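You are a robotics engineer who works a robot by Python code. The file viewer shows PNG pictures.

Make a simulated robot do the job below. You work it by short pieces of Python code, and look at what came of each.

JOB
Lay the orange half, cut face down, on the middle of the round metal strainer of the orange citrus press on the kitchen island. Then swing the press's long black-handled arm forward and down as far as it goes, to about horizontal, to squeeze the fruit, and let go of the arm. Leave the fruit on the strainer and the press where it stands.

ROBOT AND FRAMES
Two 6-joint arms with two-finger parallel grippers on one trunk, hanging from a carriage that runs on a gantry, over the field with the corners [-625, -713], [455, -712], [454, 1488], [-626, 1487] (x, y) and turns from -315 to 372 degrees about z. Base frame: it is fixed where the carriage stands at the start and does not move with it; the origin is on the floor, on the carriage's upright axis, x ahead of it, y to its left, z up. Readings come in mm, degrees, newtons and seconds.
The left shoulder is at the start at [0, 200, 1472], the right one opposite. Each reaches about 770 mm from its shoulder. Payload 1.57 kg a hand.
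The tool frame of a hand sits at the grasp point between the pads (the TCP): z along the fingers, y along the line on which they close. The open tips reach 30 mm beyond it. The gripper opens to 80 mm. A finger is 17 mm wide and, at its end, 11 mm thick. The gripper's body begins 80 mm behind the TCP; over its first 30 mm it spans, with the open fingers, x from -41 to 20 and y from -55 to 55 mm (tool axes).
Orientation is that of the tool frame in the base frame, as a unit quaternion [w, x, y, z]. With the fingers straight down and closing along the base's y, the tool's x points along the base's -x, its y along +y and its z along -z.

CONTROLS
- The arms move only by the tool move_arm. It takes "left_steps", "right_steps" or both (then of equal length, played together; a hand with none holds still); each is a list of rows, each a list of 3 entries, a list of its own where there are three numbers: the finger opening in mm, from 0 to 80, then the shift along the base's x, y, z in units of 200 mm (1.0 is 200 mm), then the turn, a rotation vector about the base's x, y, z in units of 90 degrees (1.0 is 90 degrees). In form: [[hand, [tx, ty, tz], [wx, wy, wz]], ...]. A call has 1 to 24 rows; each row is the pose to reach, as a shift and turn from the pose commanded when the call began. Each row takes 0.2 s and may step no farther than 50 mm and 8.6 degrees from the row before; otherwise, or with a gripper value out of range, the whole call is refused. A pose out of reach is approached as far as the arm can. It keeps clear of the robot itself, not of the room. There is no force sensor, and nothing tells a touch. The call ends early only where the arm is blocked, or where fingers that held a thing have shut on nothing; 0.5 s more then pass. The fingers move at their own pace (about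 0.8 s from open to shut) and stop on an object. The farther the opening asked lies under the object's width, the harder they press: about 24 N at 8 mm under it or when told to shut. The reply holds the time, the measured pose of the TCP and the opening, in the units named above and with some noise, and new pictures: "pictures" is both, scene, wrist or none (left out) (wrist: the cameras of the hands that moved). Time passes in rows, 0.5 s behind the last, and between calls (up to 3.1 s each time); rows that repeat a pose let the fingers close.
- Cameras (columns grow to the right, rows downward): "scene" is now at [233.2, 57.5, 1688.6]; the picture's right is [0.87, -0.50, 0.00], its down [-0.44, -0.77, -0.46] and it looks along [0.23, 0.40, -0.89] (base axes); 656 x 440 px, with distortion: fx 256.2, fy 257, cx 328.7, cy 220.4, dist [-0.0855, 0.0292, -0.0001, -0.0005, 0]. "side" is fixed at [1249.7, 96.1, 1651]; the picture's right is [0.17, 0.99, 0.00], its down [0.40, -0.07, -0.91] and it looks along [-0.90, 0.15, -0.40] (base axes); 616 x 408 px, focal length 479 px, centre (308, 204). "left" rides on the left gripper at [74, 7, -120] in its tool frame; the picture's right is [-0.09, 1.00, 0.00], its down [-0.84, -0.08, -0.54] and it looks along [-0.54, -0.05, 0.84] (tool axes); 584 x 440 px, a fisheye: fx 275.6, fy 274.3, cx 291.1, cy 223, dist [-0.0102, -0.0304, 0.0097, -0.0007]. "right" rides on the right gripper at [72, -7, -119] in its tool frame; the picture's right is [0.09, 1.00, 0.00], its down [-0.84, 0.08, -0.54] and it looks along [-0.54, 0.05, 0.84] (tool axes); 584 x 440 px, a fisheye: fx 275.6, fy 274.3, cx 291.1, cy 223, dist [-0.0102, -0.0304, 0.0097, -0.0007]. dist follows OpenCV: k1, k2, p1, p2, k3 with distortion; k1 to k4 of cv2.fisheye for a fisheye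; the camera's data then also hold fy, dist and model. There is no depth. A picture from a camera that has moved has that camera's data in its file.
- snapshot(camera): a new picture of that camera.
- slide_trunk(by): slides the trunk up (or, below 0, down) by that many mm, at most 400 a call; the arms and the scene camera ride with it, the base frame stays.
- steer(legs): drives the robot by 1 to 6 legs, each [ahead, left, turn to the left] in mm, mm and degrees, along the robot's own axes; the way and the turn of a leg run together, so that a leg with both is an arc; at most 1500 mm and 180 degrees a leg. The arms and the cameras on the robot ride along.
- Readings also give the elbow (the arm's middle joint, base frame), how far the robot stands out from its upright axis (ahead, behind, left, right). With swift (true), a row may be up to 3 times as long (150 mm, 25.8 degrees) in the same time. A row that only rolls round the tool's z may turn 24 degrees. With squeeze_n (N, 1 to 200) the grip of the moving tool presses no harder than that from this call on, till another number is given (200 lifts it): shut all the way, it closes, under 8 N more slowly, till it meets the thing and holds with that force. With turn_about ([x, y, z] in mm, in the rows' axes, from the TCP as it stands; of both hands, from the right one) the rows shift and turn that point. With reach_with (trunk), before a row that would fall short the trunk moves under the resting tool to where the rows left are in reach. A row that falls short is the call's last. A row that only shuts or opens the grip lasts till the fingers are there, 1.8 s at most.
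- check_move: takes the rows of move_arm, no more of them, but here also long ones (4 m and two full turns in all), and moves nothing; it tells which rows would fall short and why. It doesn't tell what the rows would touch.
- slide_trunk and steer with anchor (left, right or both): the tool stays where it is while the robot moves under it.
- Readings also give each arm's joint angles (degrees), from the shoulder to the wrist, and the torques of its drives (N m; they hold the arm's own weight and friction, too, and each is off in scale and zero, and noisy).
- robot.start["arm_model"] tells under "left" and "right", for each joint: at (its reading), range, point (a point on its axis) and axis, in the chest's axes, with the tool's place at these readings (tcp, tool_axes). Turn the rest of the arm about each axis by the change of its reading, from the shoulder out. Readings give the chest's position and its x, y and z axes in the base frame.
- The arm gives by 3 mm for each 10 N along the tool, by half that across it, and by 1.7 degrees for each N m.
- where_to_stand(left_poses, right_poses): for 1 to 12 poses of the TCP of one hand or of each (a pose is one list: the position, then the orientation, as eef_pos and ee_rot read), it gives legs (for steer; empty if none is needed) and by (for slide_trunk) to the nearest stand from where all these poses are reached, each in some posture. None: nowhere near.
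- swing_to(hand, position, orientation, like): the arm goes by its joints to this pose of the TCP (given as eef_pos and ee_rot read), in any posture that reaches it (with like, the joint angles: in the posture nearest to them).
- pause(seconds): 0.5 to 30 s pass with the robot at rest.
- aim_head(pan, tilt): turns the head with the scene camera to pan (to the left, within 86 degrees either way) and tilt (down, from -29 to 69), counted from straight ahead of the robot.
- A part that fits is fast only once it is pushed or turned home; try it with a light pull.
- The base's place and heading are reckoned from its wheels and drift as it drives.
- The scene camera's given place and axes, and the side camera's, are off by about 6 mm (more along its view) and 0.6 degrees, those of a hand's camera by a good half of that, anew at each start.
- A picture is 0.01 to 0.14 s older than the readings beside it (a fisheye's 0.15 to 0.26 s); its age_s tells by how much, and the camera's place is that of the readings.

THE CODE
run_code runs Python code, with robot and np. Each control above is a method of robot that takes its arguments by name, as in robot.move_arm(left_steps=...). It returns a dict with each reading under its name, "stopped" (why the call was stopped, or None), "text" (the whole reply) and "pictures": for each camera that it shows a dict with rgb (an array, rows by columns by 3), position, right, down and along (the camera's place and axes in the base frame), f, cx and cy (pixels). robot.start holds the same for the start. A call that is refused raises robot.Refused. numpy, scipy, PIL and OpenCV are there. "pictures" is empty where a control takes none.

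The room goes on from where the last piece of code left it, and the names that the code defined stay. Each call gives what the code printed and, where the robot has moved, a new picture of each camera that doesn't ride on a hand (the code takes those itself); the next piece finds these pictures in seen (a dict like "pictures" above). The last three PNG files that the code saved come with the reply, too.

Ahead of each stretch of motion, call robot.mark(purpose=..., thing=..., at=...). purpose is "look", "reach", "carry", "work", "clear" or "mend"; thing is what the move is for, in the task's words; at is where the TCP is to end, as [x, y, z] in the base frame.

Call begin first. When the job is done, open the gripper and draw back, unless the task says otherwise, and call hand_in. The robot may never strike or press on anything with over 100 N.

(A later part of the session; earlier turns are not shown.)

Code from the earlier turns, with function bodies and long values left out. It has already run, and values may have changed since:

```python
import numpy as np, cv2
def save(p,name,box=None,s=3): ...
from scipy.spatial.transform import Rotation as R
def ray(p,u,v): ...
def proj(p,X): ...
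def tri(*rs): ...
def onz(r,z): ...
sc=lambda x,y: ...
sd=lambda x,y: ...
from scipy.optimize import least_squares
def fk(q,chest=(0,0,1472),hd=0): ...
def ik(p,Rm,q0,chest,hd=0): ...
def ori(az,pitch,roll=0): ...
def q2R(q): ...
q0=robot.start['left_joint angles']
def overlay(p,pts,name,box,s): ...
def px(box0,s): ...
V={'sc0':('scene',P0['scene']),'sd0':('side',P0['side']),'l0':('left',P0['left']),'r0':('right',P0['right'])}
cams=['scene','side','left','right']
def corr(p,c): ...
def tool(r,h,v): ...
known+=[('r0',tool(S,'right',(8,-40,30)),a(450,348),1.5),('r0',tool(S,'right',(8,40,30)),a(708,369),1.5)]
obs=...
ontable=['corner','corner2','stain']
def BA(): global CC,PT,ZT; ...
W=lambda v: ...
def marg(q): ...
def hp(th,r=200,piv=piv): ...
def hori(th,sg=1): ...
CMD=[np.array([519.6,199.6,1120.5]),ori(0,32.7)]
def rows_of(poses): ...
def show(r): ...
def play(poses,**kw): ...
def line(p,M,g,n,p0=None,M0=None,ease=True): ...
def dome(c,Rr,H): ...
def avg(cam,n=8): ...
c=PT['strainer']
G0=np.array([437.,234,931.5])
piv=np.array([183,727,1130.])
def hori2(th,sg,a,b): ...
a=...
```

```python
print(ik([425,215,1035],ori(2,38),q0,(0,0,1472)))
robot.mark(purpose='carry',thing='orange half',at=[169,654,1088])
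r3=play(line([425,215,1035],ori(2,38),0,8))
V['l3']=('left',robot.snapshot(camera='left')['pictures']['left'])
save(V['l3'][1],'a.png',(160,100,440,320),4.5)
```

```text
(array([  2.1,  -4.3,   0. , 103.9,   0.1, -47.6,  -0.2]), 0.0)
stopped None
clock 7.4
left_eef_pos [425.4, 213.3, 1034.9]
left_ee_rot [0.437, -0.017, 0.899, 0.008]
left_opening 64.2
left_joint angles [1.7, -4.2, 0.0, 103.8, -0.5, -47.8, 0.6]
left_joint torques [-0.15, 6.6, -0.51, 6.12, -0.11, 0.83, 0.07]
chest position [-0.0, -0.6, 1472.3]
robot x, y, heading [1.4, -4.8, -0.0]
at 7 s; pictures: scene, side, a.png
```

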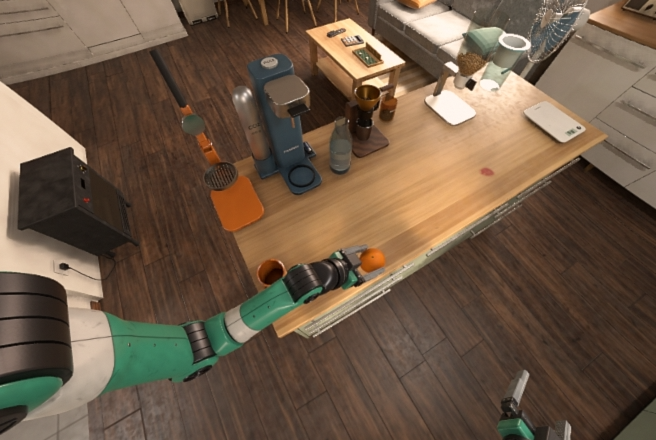

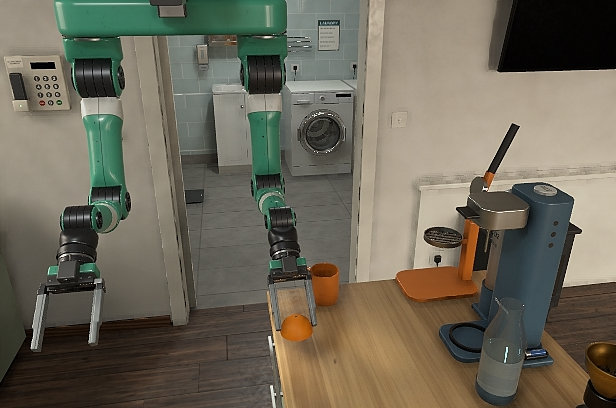

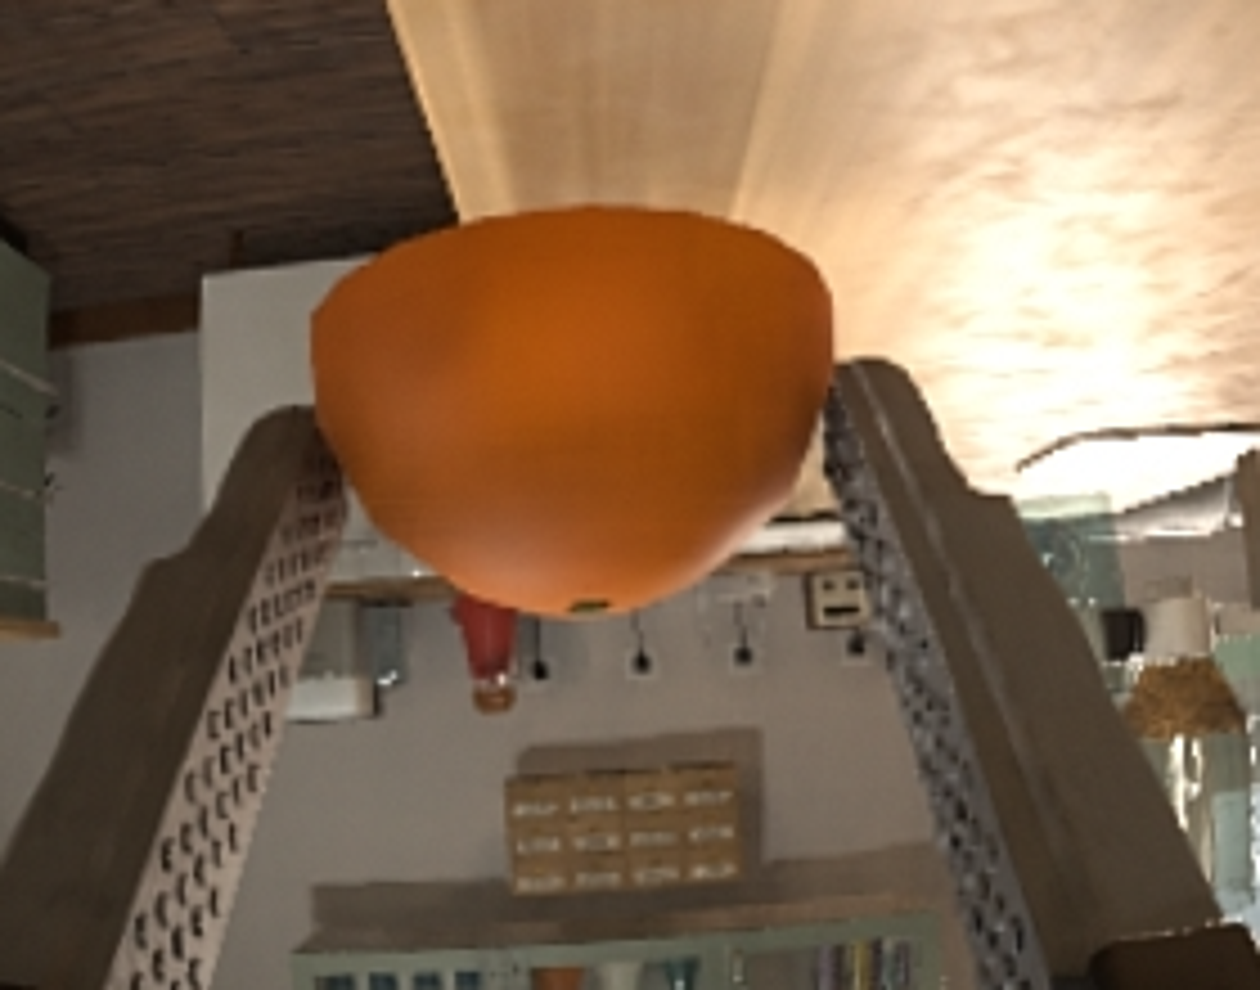

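```python
rp=robot.pause(seconds=0.5);show(rp)
V['l3b']=('left',robot.snapshot(camera='left')['pictures']['left'])
save(V['l3b'][1],'a.png',(160,100,440,320),4.5)
save(robot.snapshot(camera='side')['pictures']['side'],'b.png',(250,270,350,360),10)
save(robot.snapshot(camera='scene')['pictures']['scene'],'c.png',(335,230,405,295),14)
def omask(p):
    h=cv2.cvtColor(np.asarray(p['rgb']).astype(np.uint8),cv2.COLOR_RGB2HSV);return (h[...,1]>200)&(h[...,2]>60)&(h[...,0]<20)
for k in('l2','l3','l3b'):
    m=omask(V[k][1])[130:185,210:370];ys,xs=np.nonzero(m);print(k,m.sum(),xs.min(),xs.max(),ys.min(),xs.mean(),ys.mean())
```

```text
stopped None
clock 7.9
left_eef_pos [425.5, 213.3, 1034.9]
left_ee_rot [0.437, -0.017, 0.899, 0.008]
left_opening 64.2
left_joint angles [1.7, -4.2, 0.0, 103.8, -0.5, -47.8, 0.6]
left_joint torques [0.15, 6.14, -0.46, 5.68, -0.08, 0.92, 0.06]
chest position [-0.0, -0.6, 1472.3]
robot x, y, heading [1.4, -4.8, -0.0]
l2 3908 17 134 16 77.38126919140225 37.35440122824974
l3 3785 20 134 3 78.31307793923382 37.2668428005284
l3b 3782 20 134 16 78.2971972501322 37.29032258064516
at 8 s; pictures: scene, side, a.png, b.png, c.png
```

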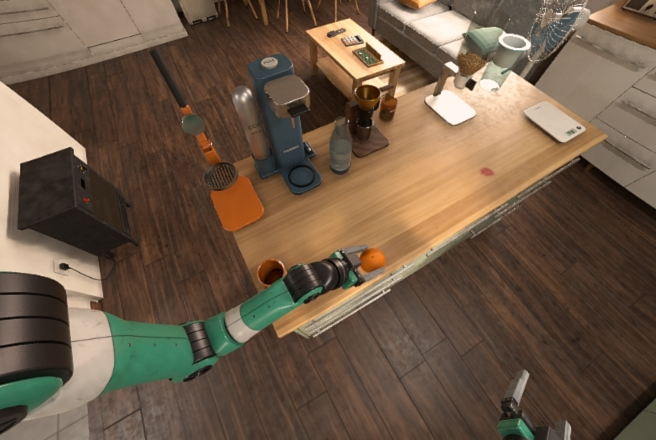

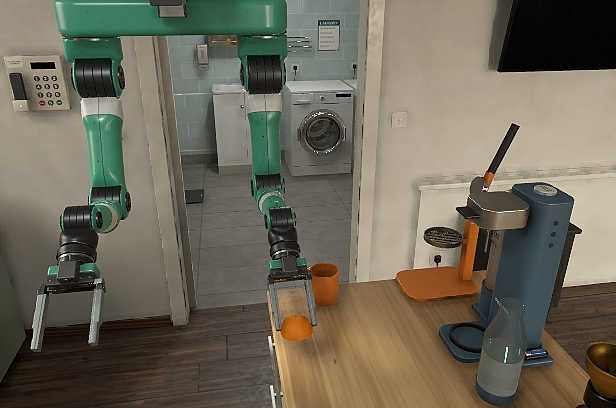

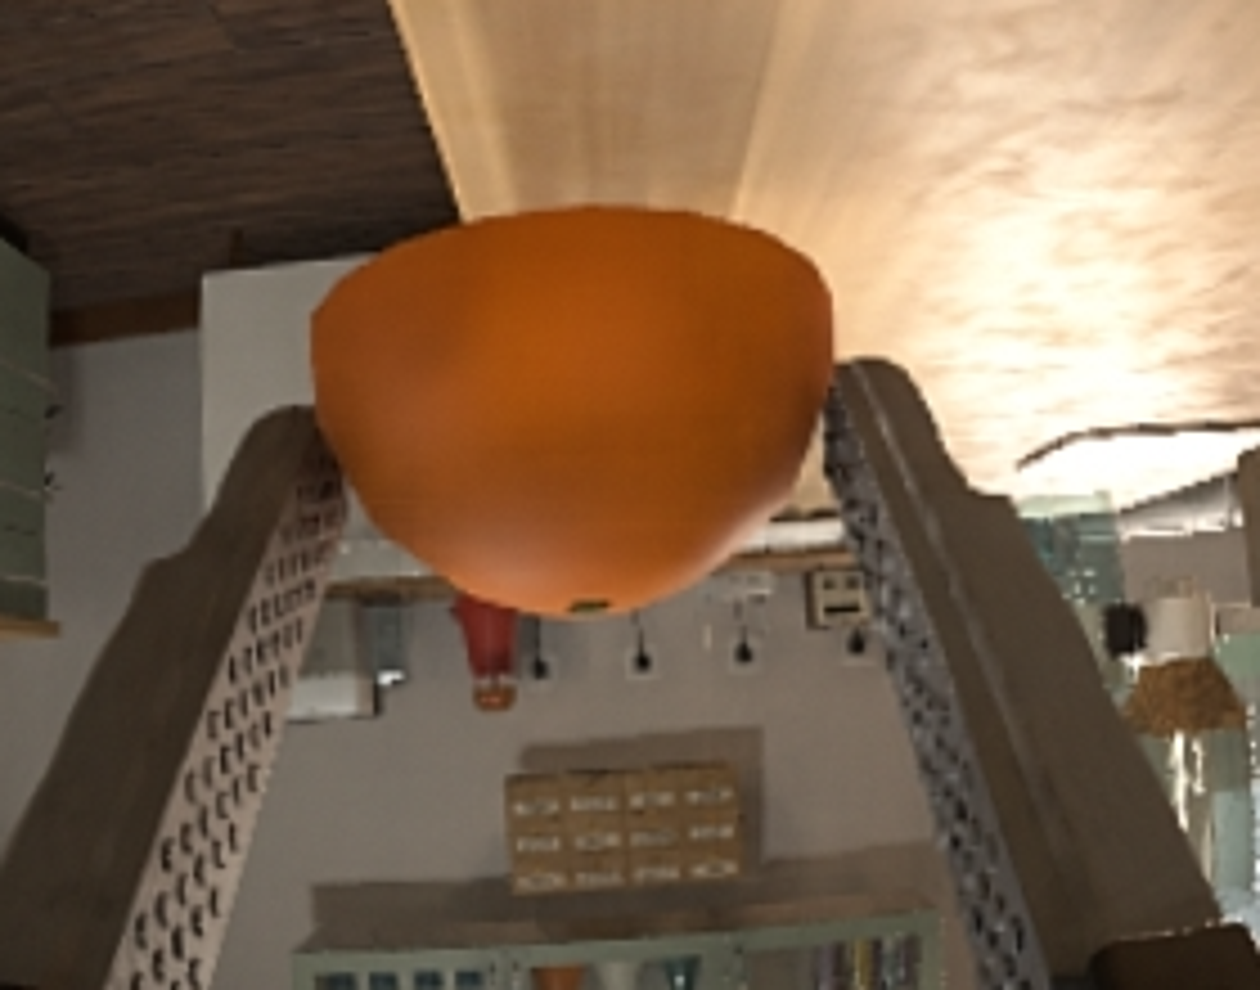

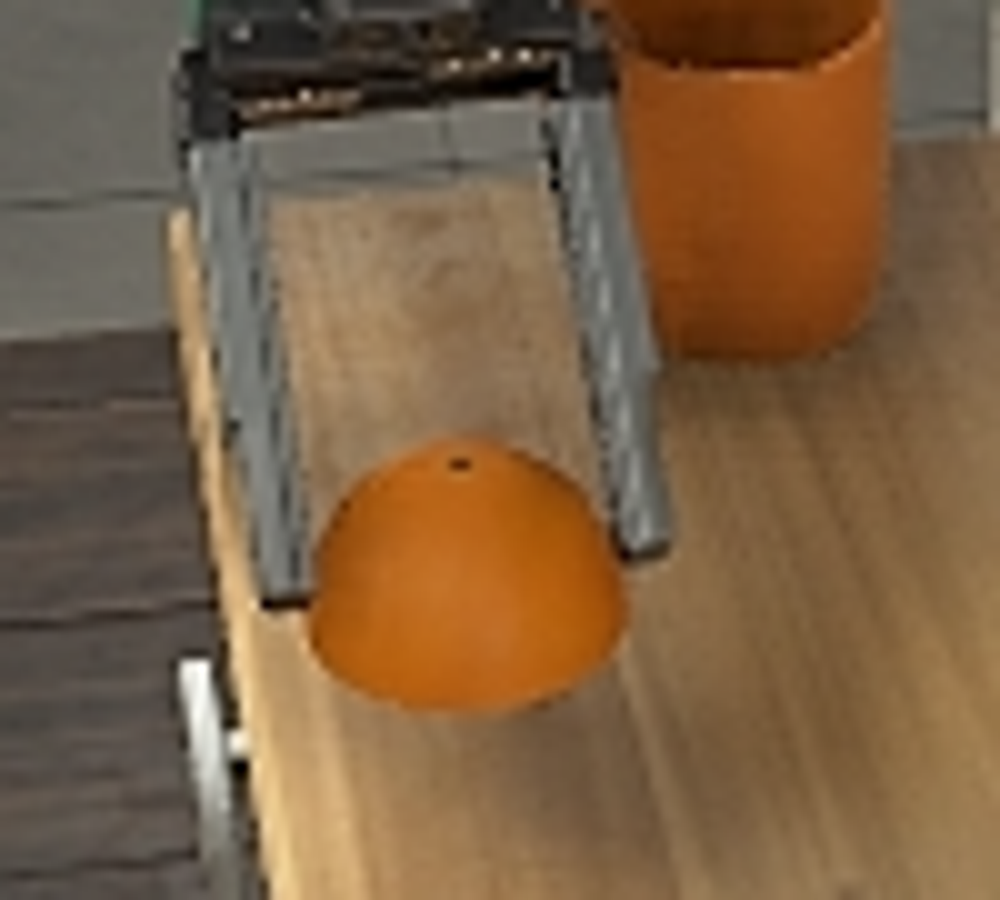

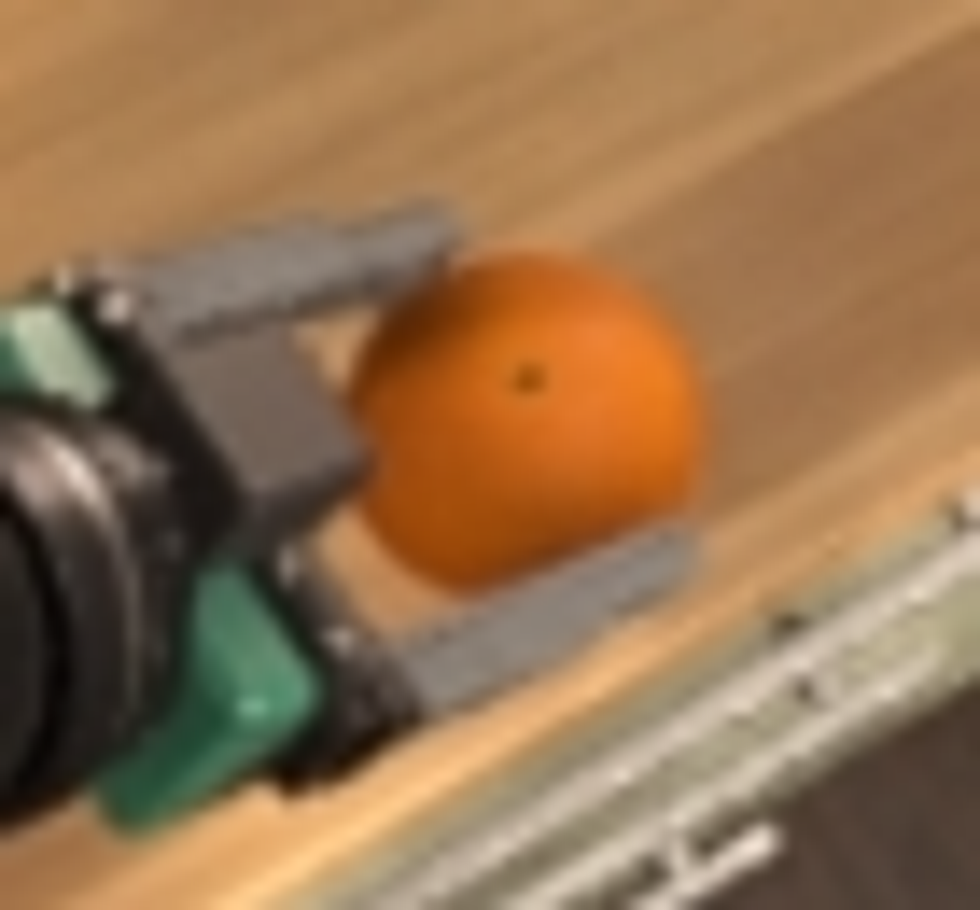

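```python
robot.mark(purpose='carry',thing='orange half',at=[169,654,1088])
r4=robot.slide_trunk(by=80);show(r4)
def chk(k):
    V[k]=('left',robot.snapshot(camera='left')['pictures']['left'])
    m=omask(V[k][1])[130:185,210:370];ys,xs=np.nonzero(m);print(k,m.sum(),xs.min(),xs.max(),ys.min(),xs.mean(),ys.mean())
chk('l4');save(V['l4'][1],'a.png',(160,100,440,320),4.5)
```

```text
stopped None
clock 9.4
left_eef_pos [425.1, 213.8, 1114.1]
left_ee_rot [0.437, -0.017, 0.899, 0.009]
left_opening 64.2
left_joint angles [1.8, -4.2, 0.0, 103.7, -0.3, -47.6, 0.4]
left_joint torques [0.3, 5.74, -0.52, 6.12, -0.04, 0.84, 0.02]
chest position [0.0, 0.1, 1551.9]
robot x, y, heading [1.4, -4.8, -0.0]
l4 3717 20 131 16 77.99596448748991 37.362389023405974
at 9 s; pictures: scene, side, a.png
```

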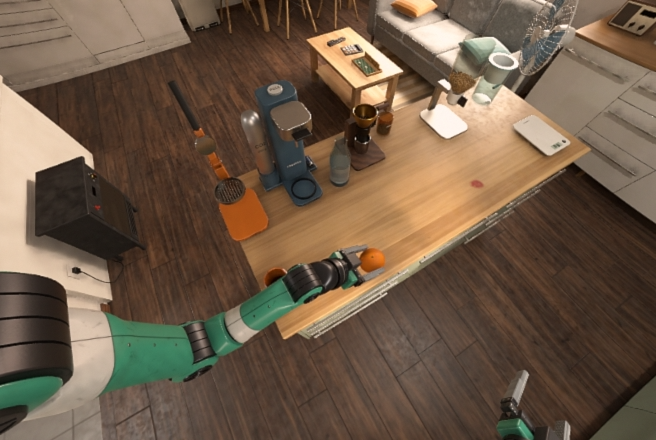

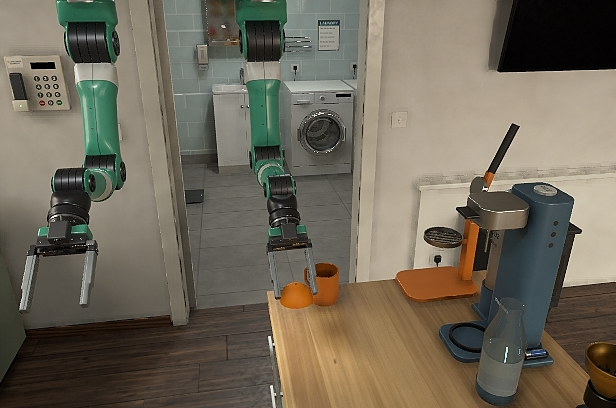

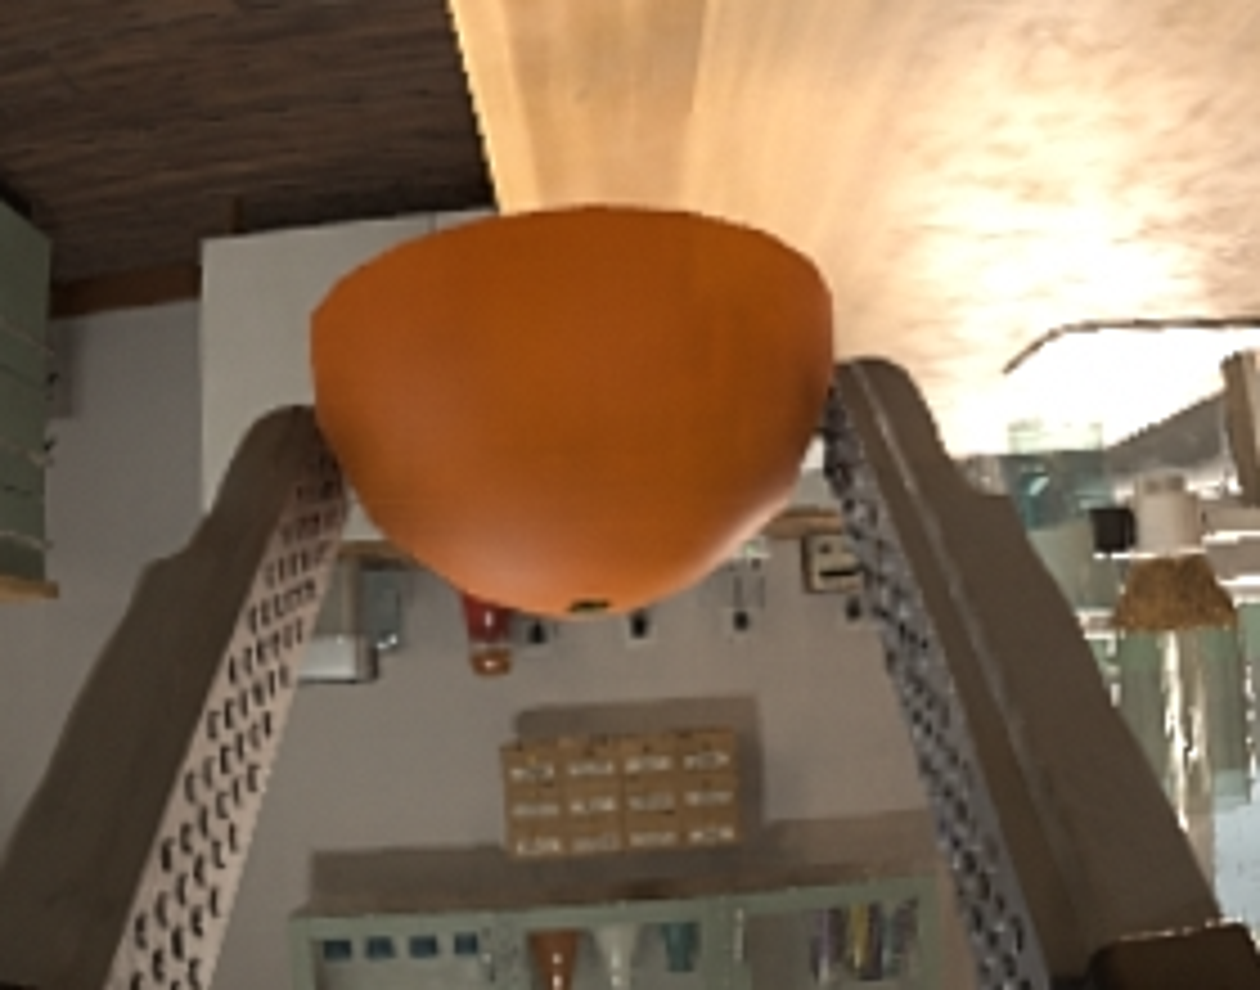

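```python
V['sc4']=('scene',seen['scene'])
robot.mark(purpose='carry',thing='orange half',at=[169,654,1088])
r5=robot.steer(legs=[[-380,450,0]]);show(r5);print(r5['chest axes'],r5['right_eef_pos'])
chk('l5');save(V['l5'][1],'a.png',None,2)
V['sc5']=('scene',avg('scene',4));V['sd5']=('side',avg('side',4))
tp=lambda r,g:[tool(r,'left',(0,s*(g/2+5),30)) for s in(-1,1)]
overlay(W('sc5'),np.r_[dome(PT['strainer'],52,0),[PT[k] for k in('tip','black','disc','push','corner')],tp(r5,64)],'b.png',(330,90,550,350),5)
overlay(W('sd5'),tp(r5,64),'c.png',(370,150,500,280),8)
```

```text
stopped None
clock 12.8
left_eef_pos [29.6, 671.3, 1115.5]
left_ee_rot [0.437, -0.023, 0.899, 0.01]
left_opening 64.2
left_joint angles [1.8, -4.2, 0.0, 103.8, -0.4, -47.8, 0.5]
left_joint torques [-0.32, 6.35, -0.5, 5.85, -0.11, 0.87, 0.09]
chest position [-392.1, 450.9, 1551.6]
robot x, y, heading [-394.6, 451.0, 0.7]
[[0.9999, 0.0144, 0.0], [-0.0144, 0.9999, -0.0001], [0.0, 0.0001, 1.0]] [130.6, 258.9, 1201.1]
l5 3861 20 134 0 79.7083657083657 36.732970732970735
at 13 s; pictures: scene, side, a.png, b.png, c.png
```

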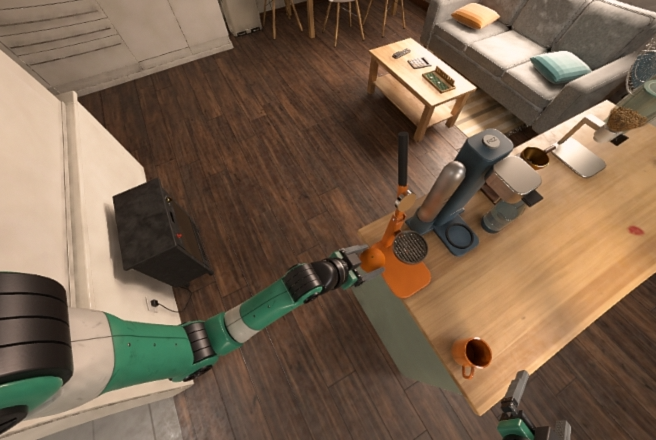

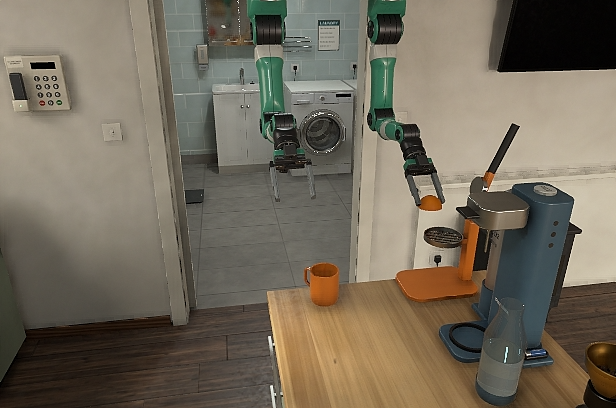

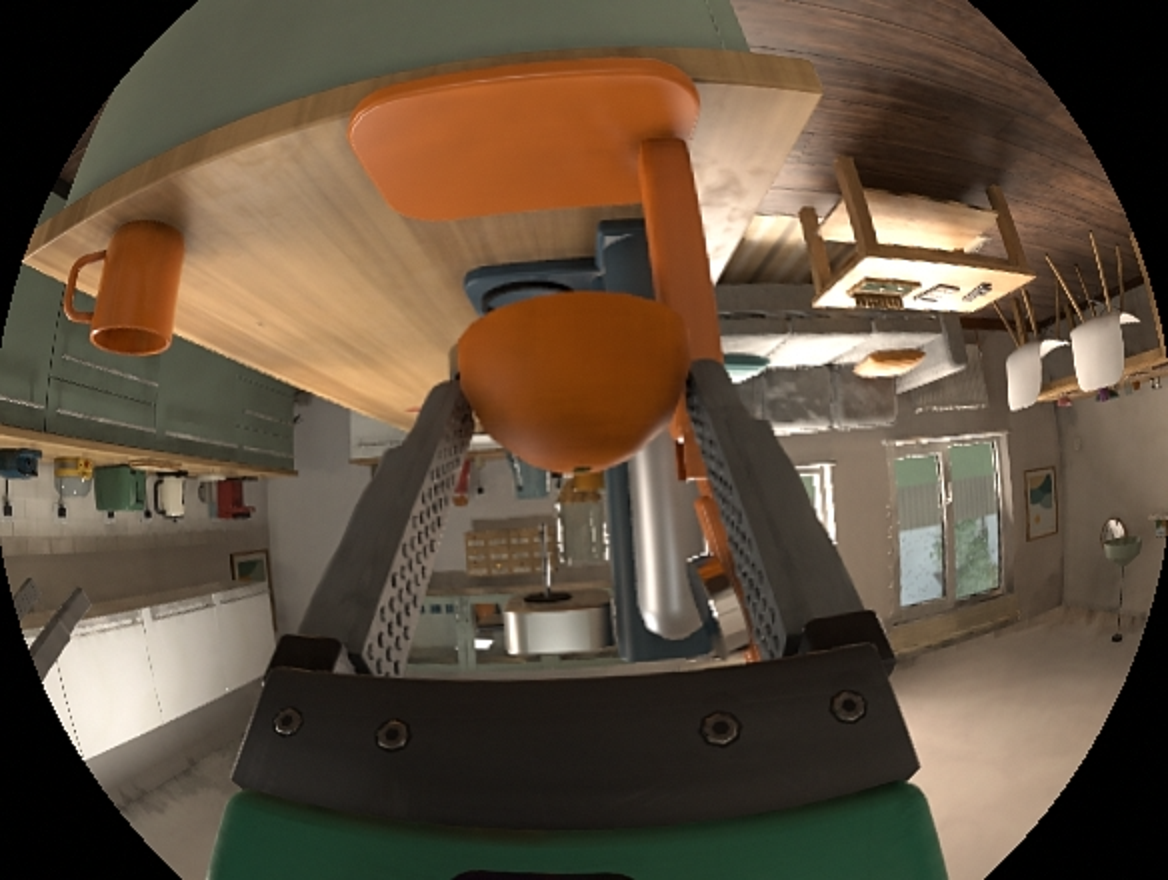

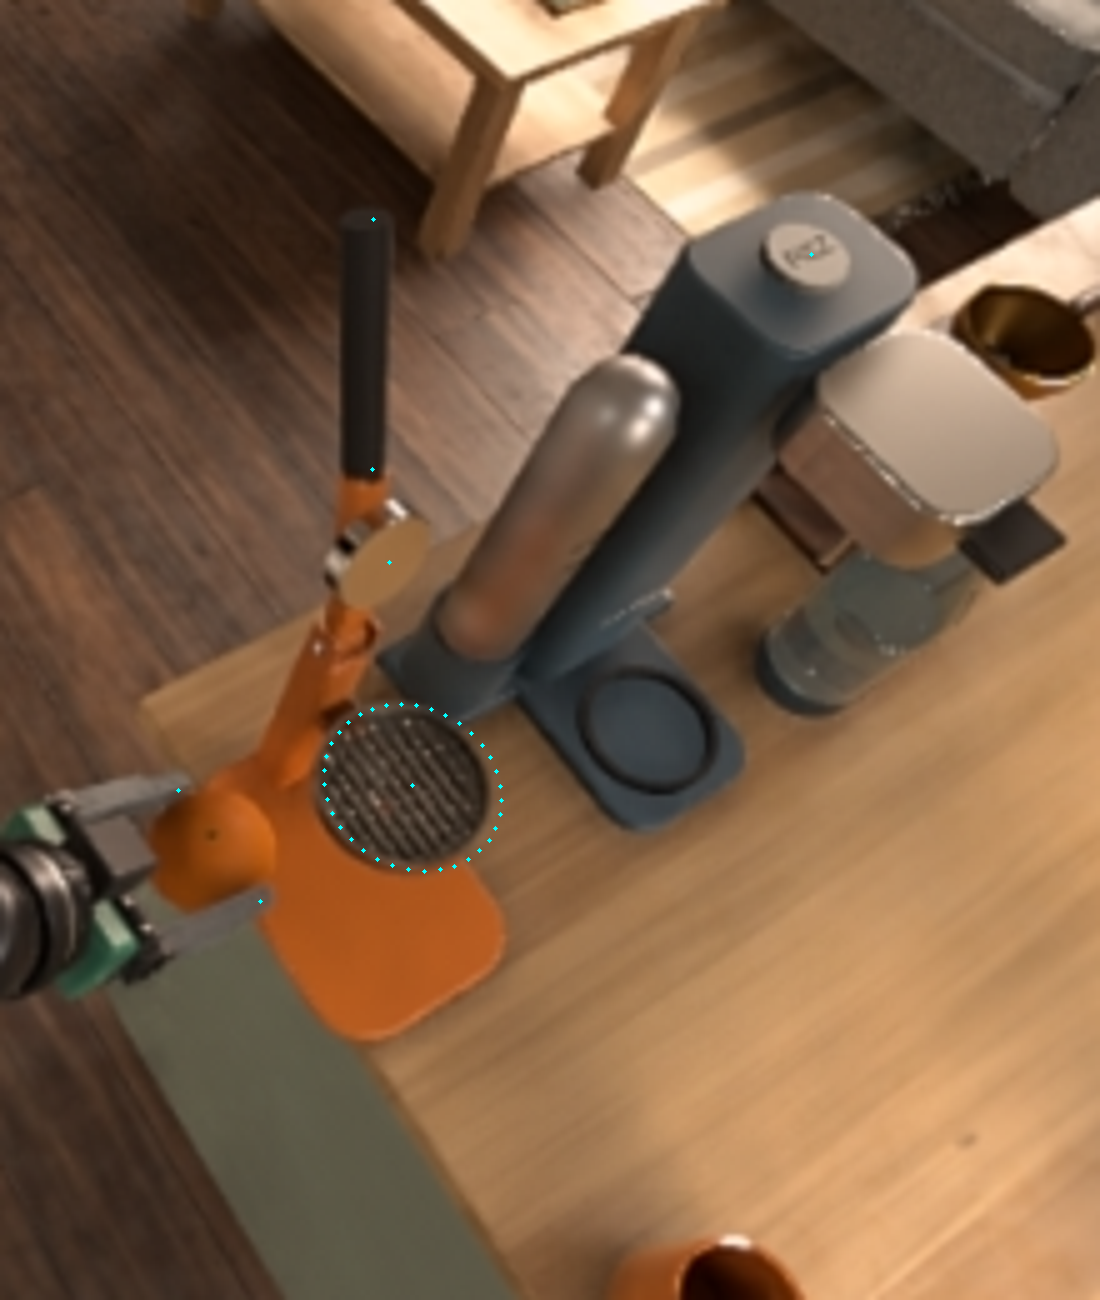

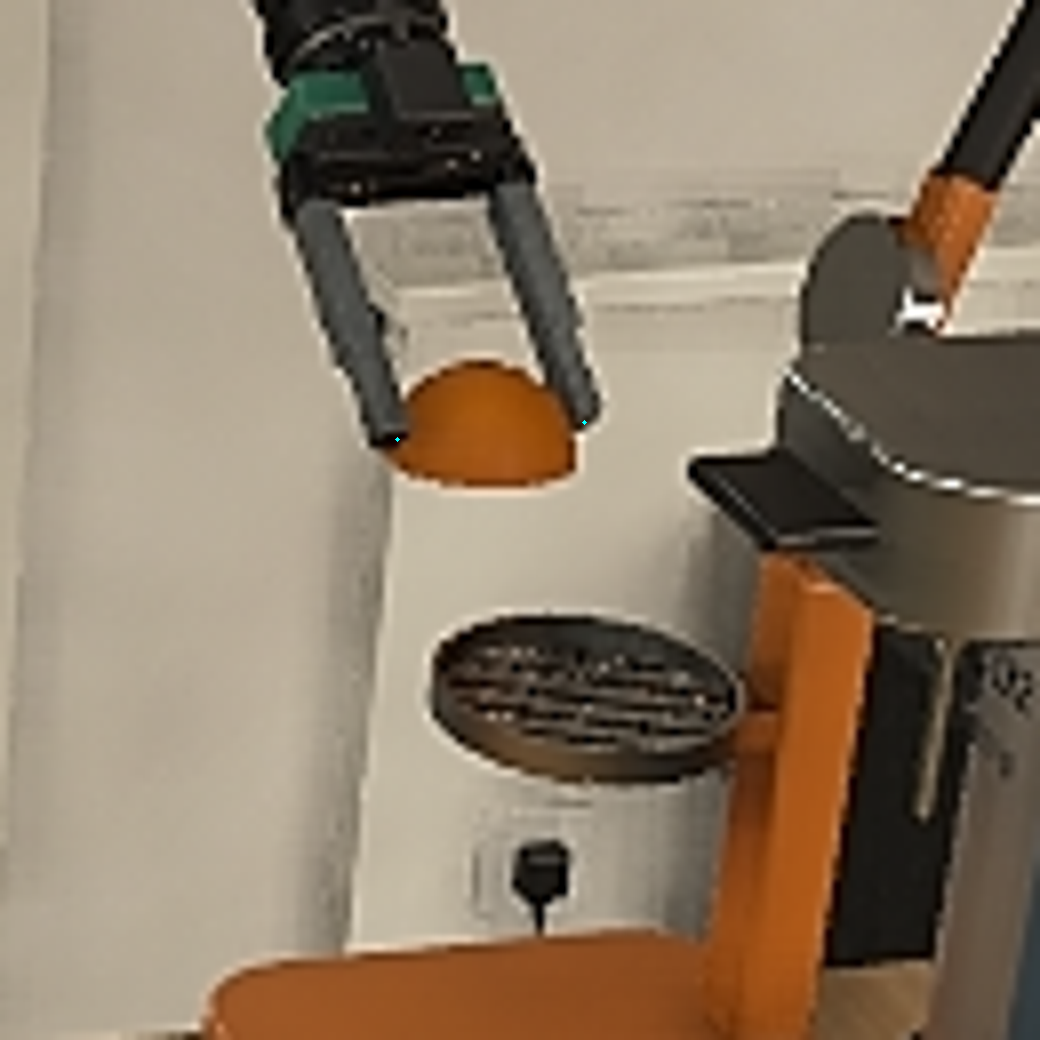

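```python
H5=px((330,90),5);L=px((0,0),2)
obs['strainer'].append(('sc5',H5(404,785)));obs['tip'].append(('sc5',H5(367,219)));obs['black'].append(('sc5',H5(364,470)))
obs['disc'].append(('sc5',H5(385,563)));obs['push'].append(('sc5',H5(810,251)));obs['knot']+= [('sc5',H5(966,1141)),('l5',L(261,323))]
obs['corner3']=[('sc5',H5(138,704)),('l5',L(822,93))];ontable.append('corner3')
obs['corner'].append(('sc5',(479,415.5)))
obs['mug']=[('l5',L(129,340)),('sc5',(478,352.5)),('sd5',(324,270))]
known+=[('sd5',tp(r5,64)[0],px((370,150),8)(389,440),.7),('sd5',tp(r5,64)[1],px((370,150),8)(583,422),.7)]
OLD={'sc0','sd0','l0','r0','l1','sc1','sd1','l2','l3','sc4'}
def drift(p,d):
    Rz=R.from_euler('z',d[2],degrees=True).as_matrix();o=dict(p)
    o['position']=Rz@p['position']+[d[0],d[1],0]
    for k in('right','down','along'): o[k]=Rz@p[k]
    return o
print(V['sd5'][1]['position'],V['sd0'][1]['position'])
def BA(quiet=True):
    global CC,PT,ZT,DR
    names=list(obs);X0=np.array([tri(*[ray(V[v][1],*uv) for v,uv in obs[n]])[0] for n in names])
    def f(x):
        cc=dict(zip(cams,x[:24].reshape(4,6)));X=x[28:].reshape(-1,3);r=[]
        W0={v:corr(p,cc[c]) for v,(c,p) in V.items()}
        Wd={v:(drift(p,x[25:28]) if v in OLD or v.startswith('sd') else p) for v,p in W0.items()}
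        for v,Xk,uv,s in known: r+=list((proj(W0[v] if v in OLD else Wd[v],Xk)[0]-uv)/s)
        for n,Xn in zip(names,X):
            for v,uv in obs[n]: r+=list((proj(Wd[v],Xn)[0]-uv)/.7)
            if n in ontable: r.append((Xn[2]-x[24])/.5)
        for c in cams:
            k=1 if c in('scene','side') else .55
            r+=list(cc[c]/(k*np.array([5,5,12,.6,.6,.6])))
        r+=list(x[25:28]/[5,5,.3])
        return np.array(r)
    s=least_squares(f,np.r_[np.zeros(24),900,0,0,0,X0.ravel()],loss='soft_l1',f_scale=2,x_scale='jac')
    CC=dict(zip(cams,s.x[:24].reshape(4,6)));PT=dict(zip(names,s.x[28:].reshape(-1,3)));ZT=s.x[24];DR=s.x[25:28]
    sd_=np.sqrt(np.diag(np.linalg.inv(s.jac.T@s.jac)))
    print('res',s.fun.round(1));print({k:v.round(2).tolist() for k,v in CC.items()});print('table',ZT.round(1),'drift',DR.round(2))
    for i,n in enumerate(names): print(n,PT[n].round(1),sd_[28+3*i:31+3*i].round(1))
BA()
def W(v):
    p=corr(V[v][1],CC[V[v][0]]);return drift(p,DR) if v in OLD or v.startswith('sd') else p
st=tri(ray(W('sc5'),*H5(211,834)),ray(W('l5'),*px((160,100),4.5)(590,606)));print('stem',st)
stem_t=q2R(r5['left_ee_rot']).T@(st[0]-r5['left_eef_pos']);print(stem_t,ori(0,45)@stem_t)
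overlay(W('sc5'),dome(PT['strainer'],52,0),'b.png',(380,185,440,275),14)
M5=q2R(r5['left_ee_rot']);Mrel=M5@ori(0,45).T
overlay(W('l5'),(dome((0,0,-36),35,36)@Mrel.T)+st[0],'a.png',(160,100,440,320),4.5)
```

```text
[1249.7   96.1 1651. ] [1249.7   96.1 1651. ]
res [ 1.   0.4 -0.7  0.   0.6 -0.1 -0.6 -0.2 -0.5  0.4 -0.3 -0.1  0.6  1.  -0.2 -0.1  1.   0.2 -0.6  0.1  0.7  0.1 -0.3 -0.5 -0.2 -0.2  0.3  0.1  1.   0.  -0.3
  0.1 -1.7 -1.1 -3.3 -0.   0.7 -0.7 -0.1 -0.3 -0.2 -0.4 -0.2 -0.2  0.8 -0.1  0.2  0.2 -0.2 -0.4  0.1 -0.4  0.5  1.9 -0.2 -0.4 -0.   0.   0.3  0.3 -0.1  0.
  0.  -0.1  0.1 -0.  -0.2 -0.1  0.4  0.  -0.   0.1 -0.3  0.3 -0.5  0.  -0.1 -0.3  0.5 -0.2 -0.  -0.1  0.  -0.1  0.  -0.1  0.1  0.3  0.7  0.1 -0.5 -0.1 -0.3
 -0.1 -0.   0.3 -0.1 -0.1  0.1  0.5  0.3 -0.3  0.2 -0.3 -0.7  0.2  1.7 -0.1  0.3 -0.5  0.1  0.1 -0.1  0.1  0.1  0.  -0.1 -1.1 -0.6  2.   0.8 -0.8  0.1  0.7
 -0.2 -0.7  0.4  0.4  0.2  0.8 -1.   0.5  0.6 -0.1  0.5  0.1 -0.  -0.6 -1.2 -0.2  0.  -0.5  0.1 -0.1]
{'scene': [-5.49, -3.18, 23.7, 0.45, -0.48, 0.04], 'side': [3.63, -1.22, -8.82, 0.22, 0.26, 0.1], 'left': [2.26, -2.72, 3.33, 0.21, -0.04, 0.16], 'right': [0.37, -0.07, -4.15, -0.41, -0.08, 0.01]}
table 898.8 drift [-2.26  0.71 -0.02]
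corner [125.2 183.2 898.7] [2.3 1.8 1.2]
corner2 [1707.   179.2  898.7] [11.9  6.   1.2]
stain [1071.9  307.9  898.7] [5.5 3.8 1.2]
strainer [ 181.4  657.7 1058.2] [1.9 1.7 2.1]
tip [ 180.6  815.8 1358. ] [1.7 2.  1.8]
black [ 180.4  768.3 1234.5] [1.8 1.8 1.9]
push [ 430.9  741.9 1286.9] [1.9 1.8 1.8]
funnel [ 737.3  695.1 1111.9] [4.3 5.1 2.2]
hend [702.1 177.6 789.1] [4.6 3.7 4.2]
disc [ 181.4  735.6 1192.9] [1.8 1.8 2. ]
stem [450.3 235.2 935. ] [2.5 1.8 0.9]
knot [431.  304.2 898.9] [2.2 1.5 1.1]
corner3 [130.  834.7 898.8] [2.1 1.6 1.2]
mug [190.2 327.8 989.8] [1.9 1.4 1.4]
stem (array([  45.5,  672.7, 1120.6]), [0.9, 0.9])
[-13.8651628    0.59075934   9.39086066] [16.44449189  0.59075934  3.16380938]
at 13 s; pictures: b.png, a.png
```

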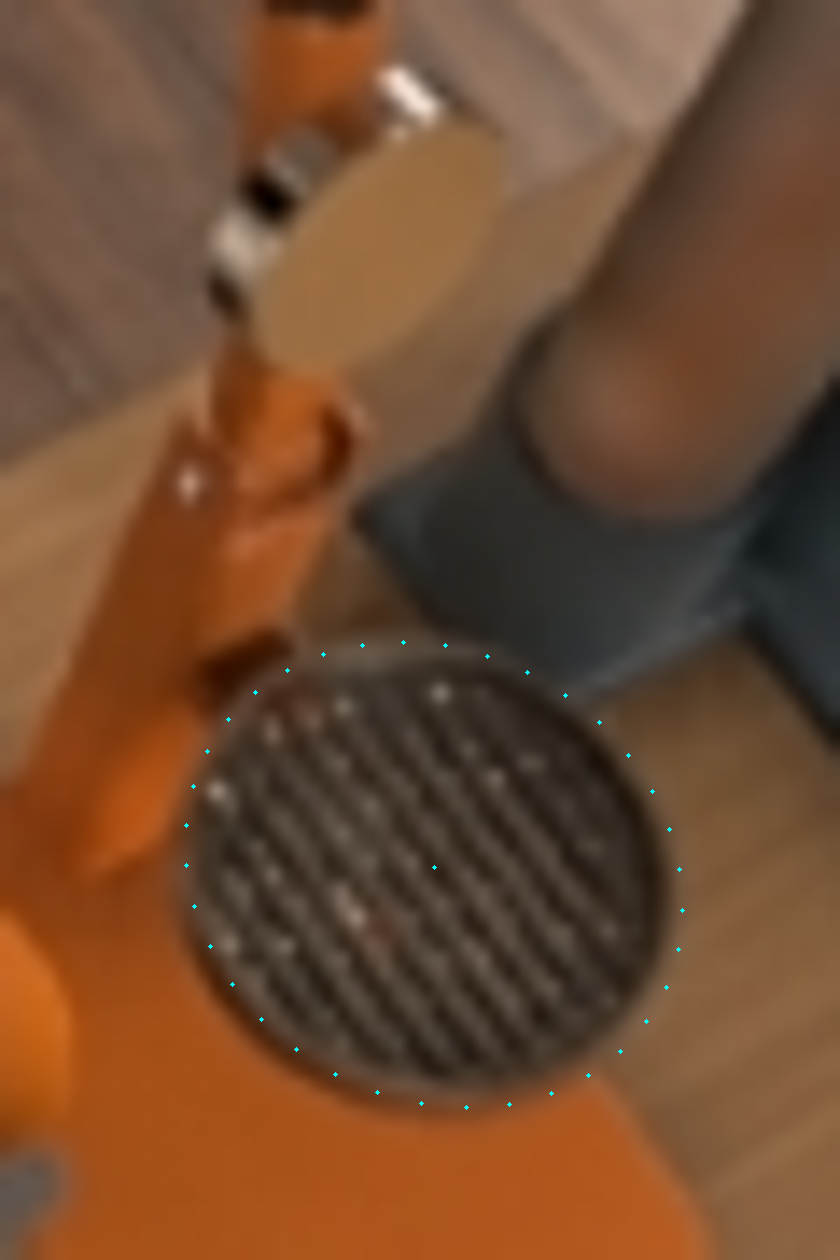

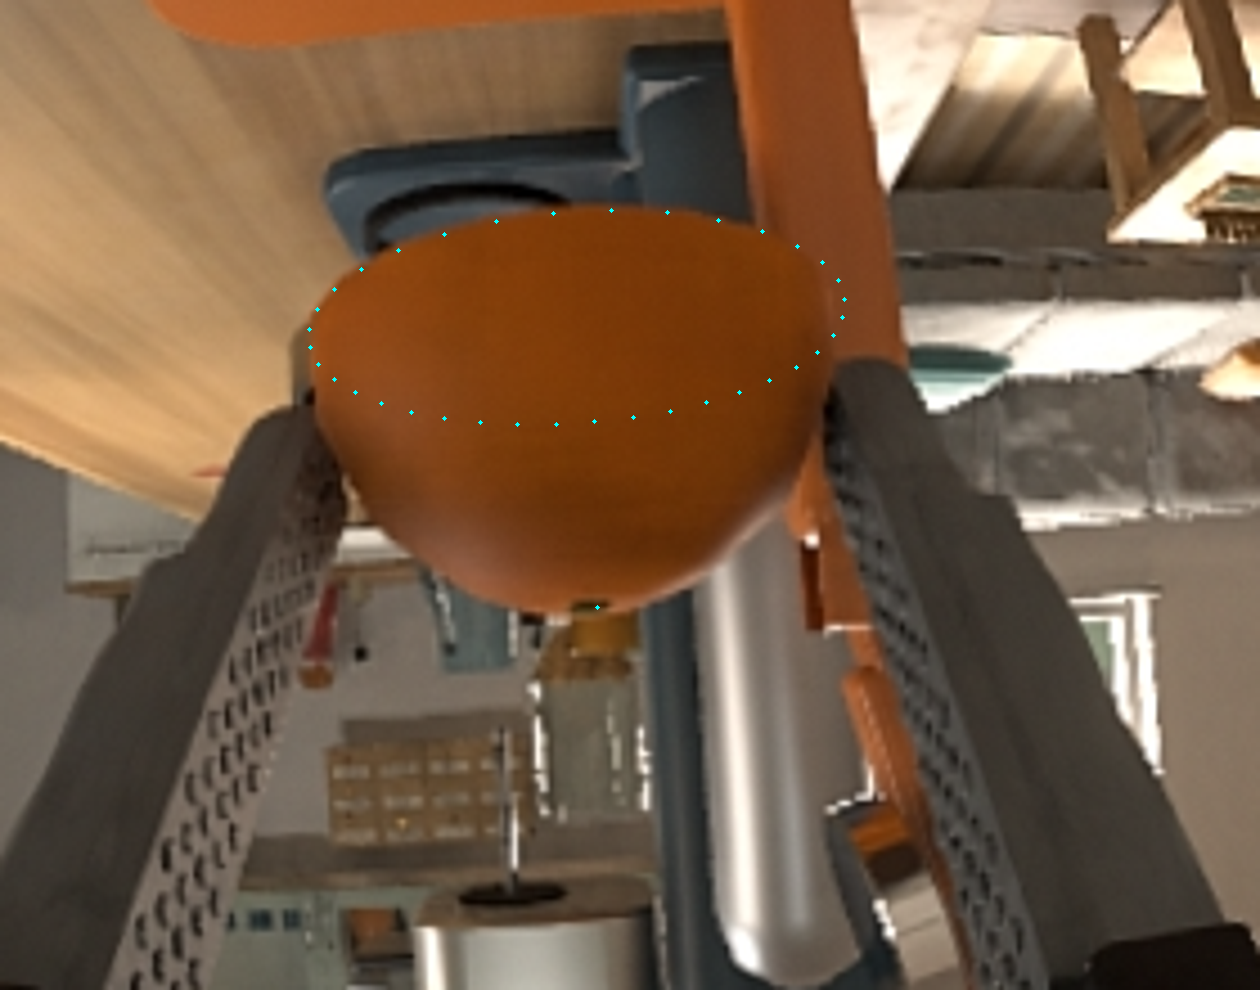

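```python
CMD[0]=np.array(r5['left_eef_pos'])+[0,.7,0];CMD[1]=ori(2.8,38)
ch=tuple(r5['chest position']);hd=.8
print(ik([164.5,655.5,1101],ori(5,45),q0,ch,hd))
robot.mark(purpose='carry',thing='orange half',at=[164.5,655.5,1084])
ps=[]
p0=CMD[0].copy();p1=np.array([164.5,655.5,1101])
for g,p,M in line(p1,ori(5,45),0,9):
    s=(p[0]-p0[0])/(p1[0]-p0[0]);p=p.copy();p[2]=p0[2]+(p1[2]-p0[2])*s**2;ps.append((g,p,M))
print(robot.check_move(left_steps=rows_of(ps))['text'])
print([ik(p,M,q0,ch,hd)[0][5] for g,p,M in ps])
r6=play(ps)
chk('l6');V['sc6']=('scene',avg('scene',4));V['sd6']=('side',avg('side',4))
overlay(W('l6'),np.r_[dome(PT['strainer'],51.5,0)],'a.png',(170,80,450,300),4.5)
overlay(W('sc6'),dome(PT['strainer'],51.5,0),'b.png',(370,200,450,280),12)
save(V['sd6'][1],'c.png',(405,180,495,260),12)
```

```text
(array([ -2.1,  26.8,   0. ,  62.5,  -6.3, -44.7,   8.9]), 0.0)
every row is in reach
[np.float64(-48.1), np.float64(-49.0), np.float64(-49.8), np.float64(-50.2), np.float64(-49.8), np.float64(-48.7), np.float64(-47.0), np.float64(-45.4), np.float64(-44.7)]
stopped None
clock 15.1
left_eef_pos [164.9, 654.4, 1101.2]
left_ee_rot [0.385, -0.043, 0.922, 0.019]
left_opening 64.2
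left_joint angles [-2.4, 26.6, 0.0, 62.4, -7.0, -44.2, 9.8]
left_joint torques [-0.04, 12.01, -0.63, 5.41, -0.14, 0.88, 0.06]
chest position [-392.3, 451.2, 1551.6]
robot x, y, heading [-394.8, 451.3, 0.7]
l6 3954 18 159 0 78.81740010116337 36.1110268082954
at 15 s; pictures: scene, side, a.png, b.png, c.png
```

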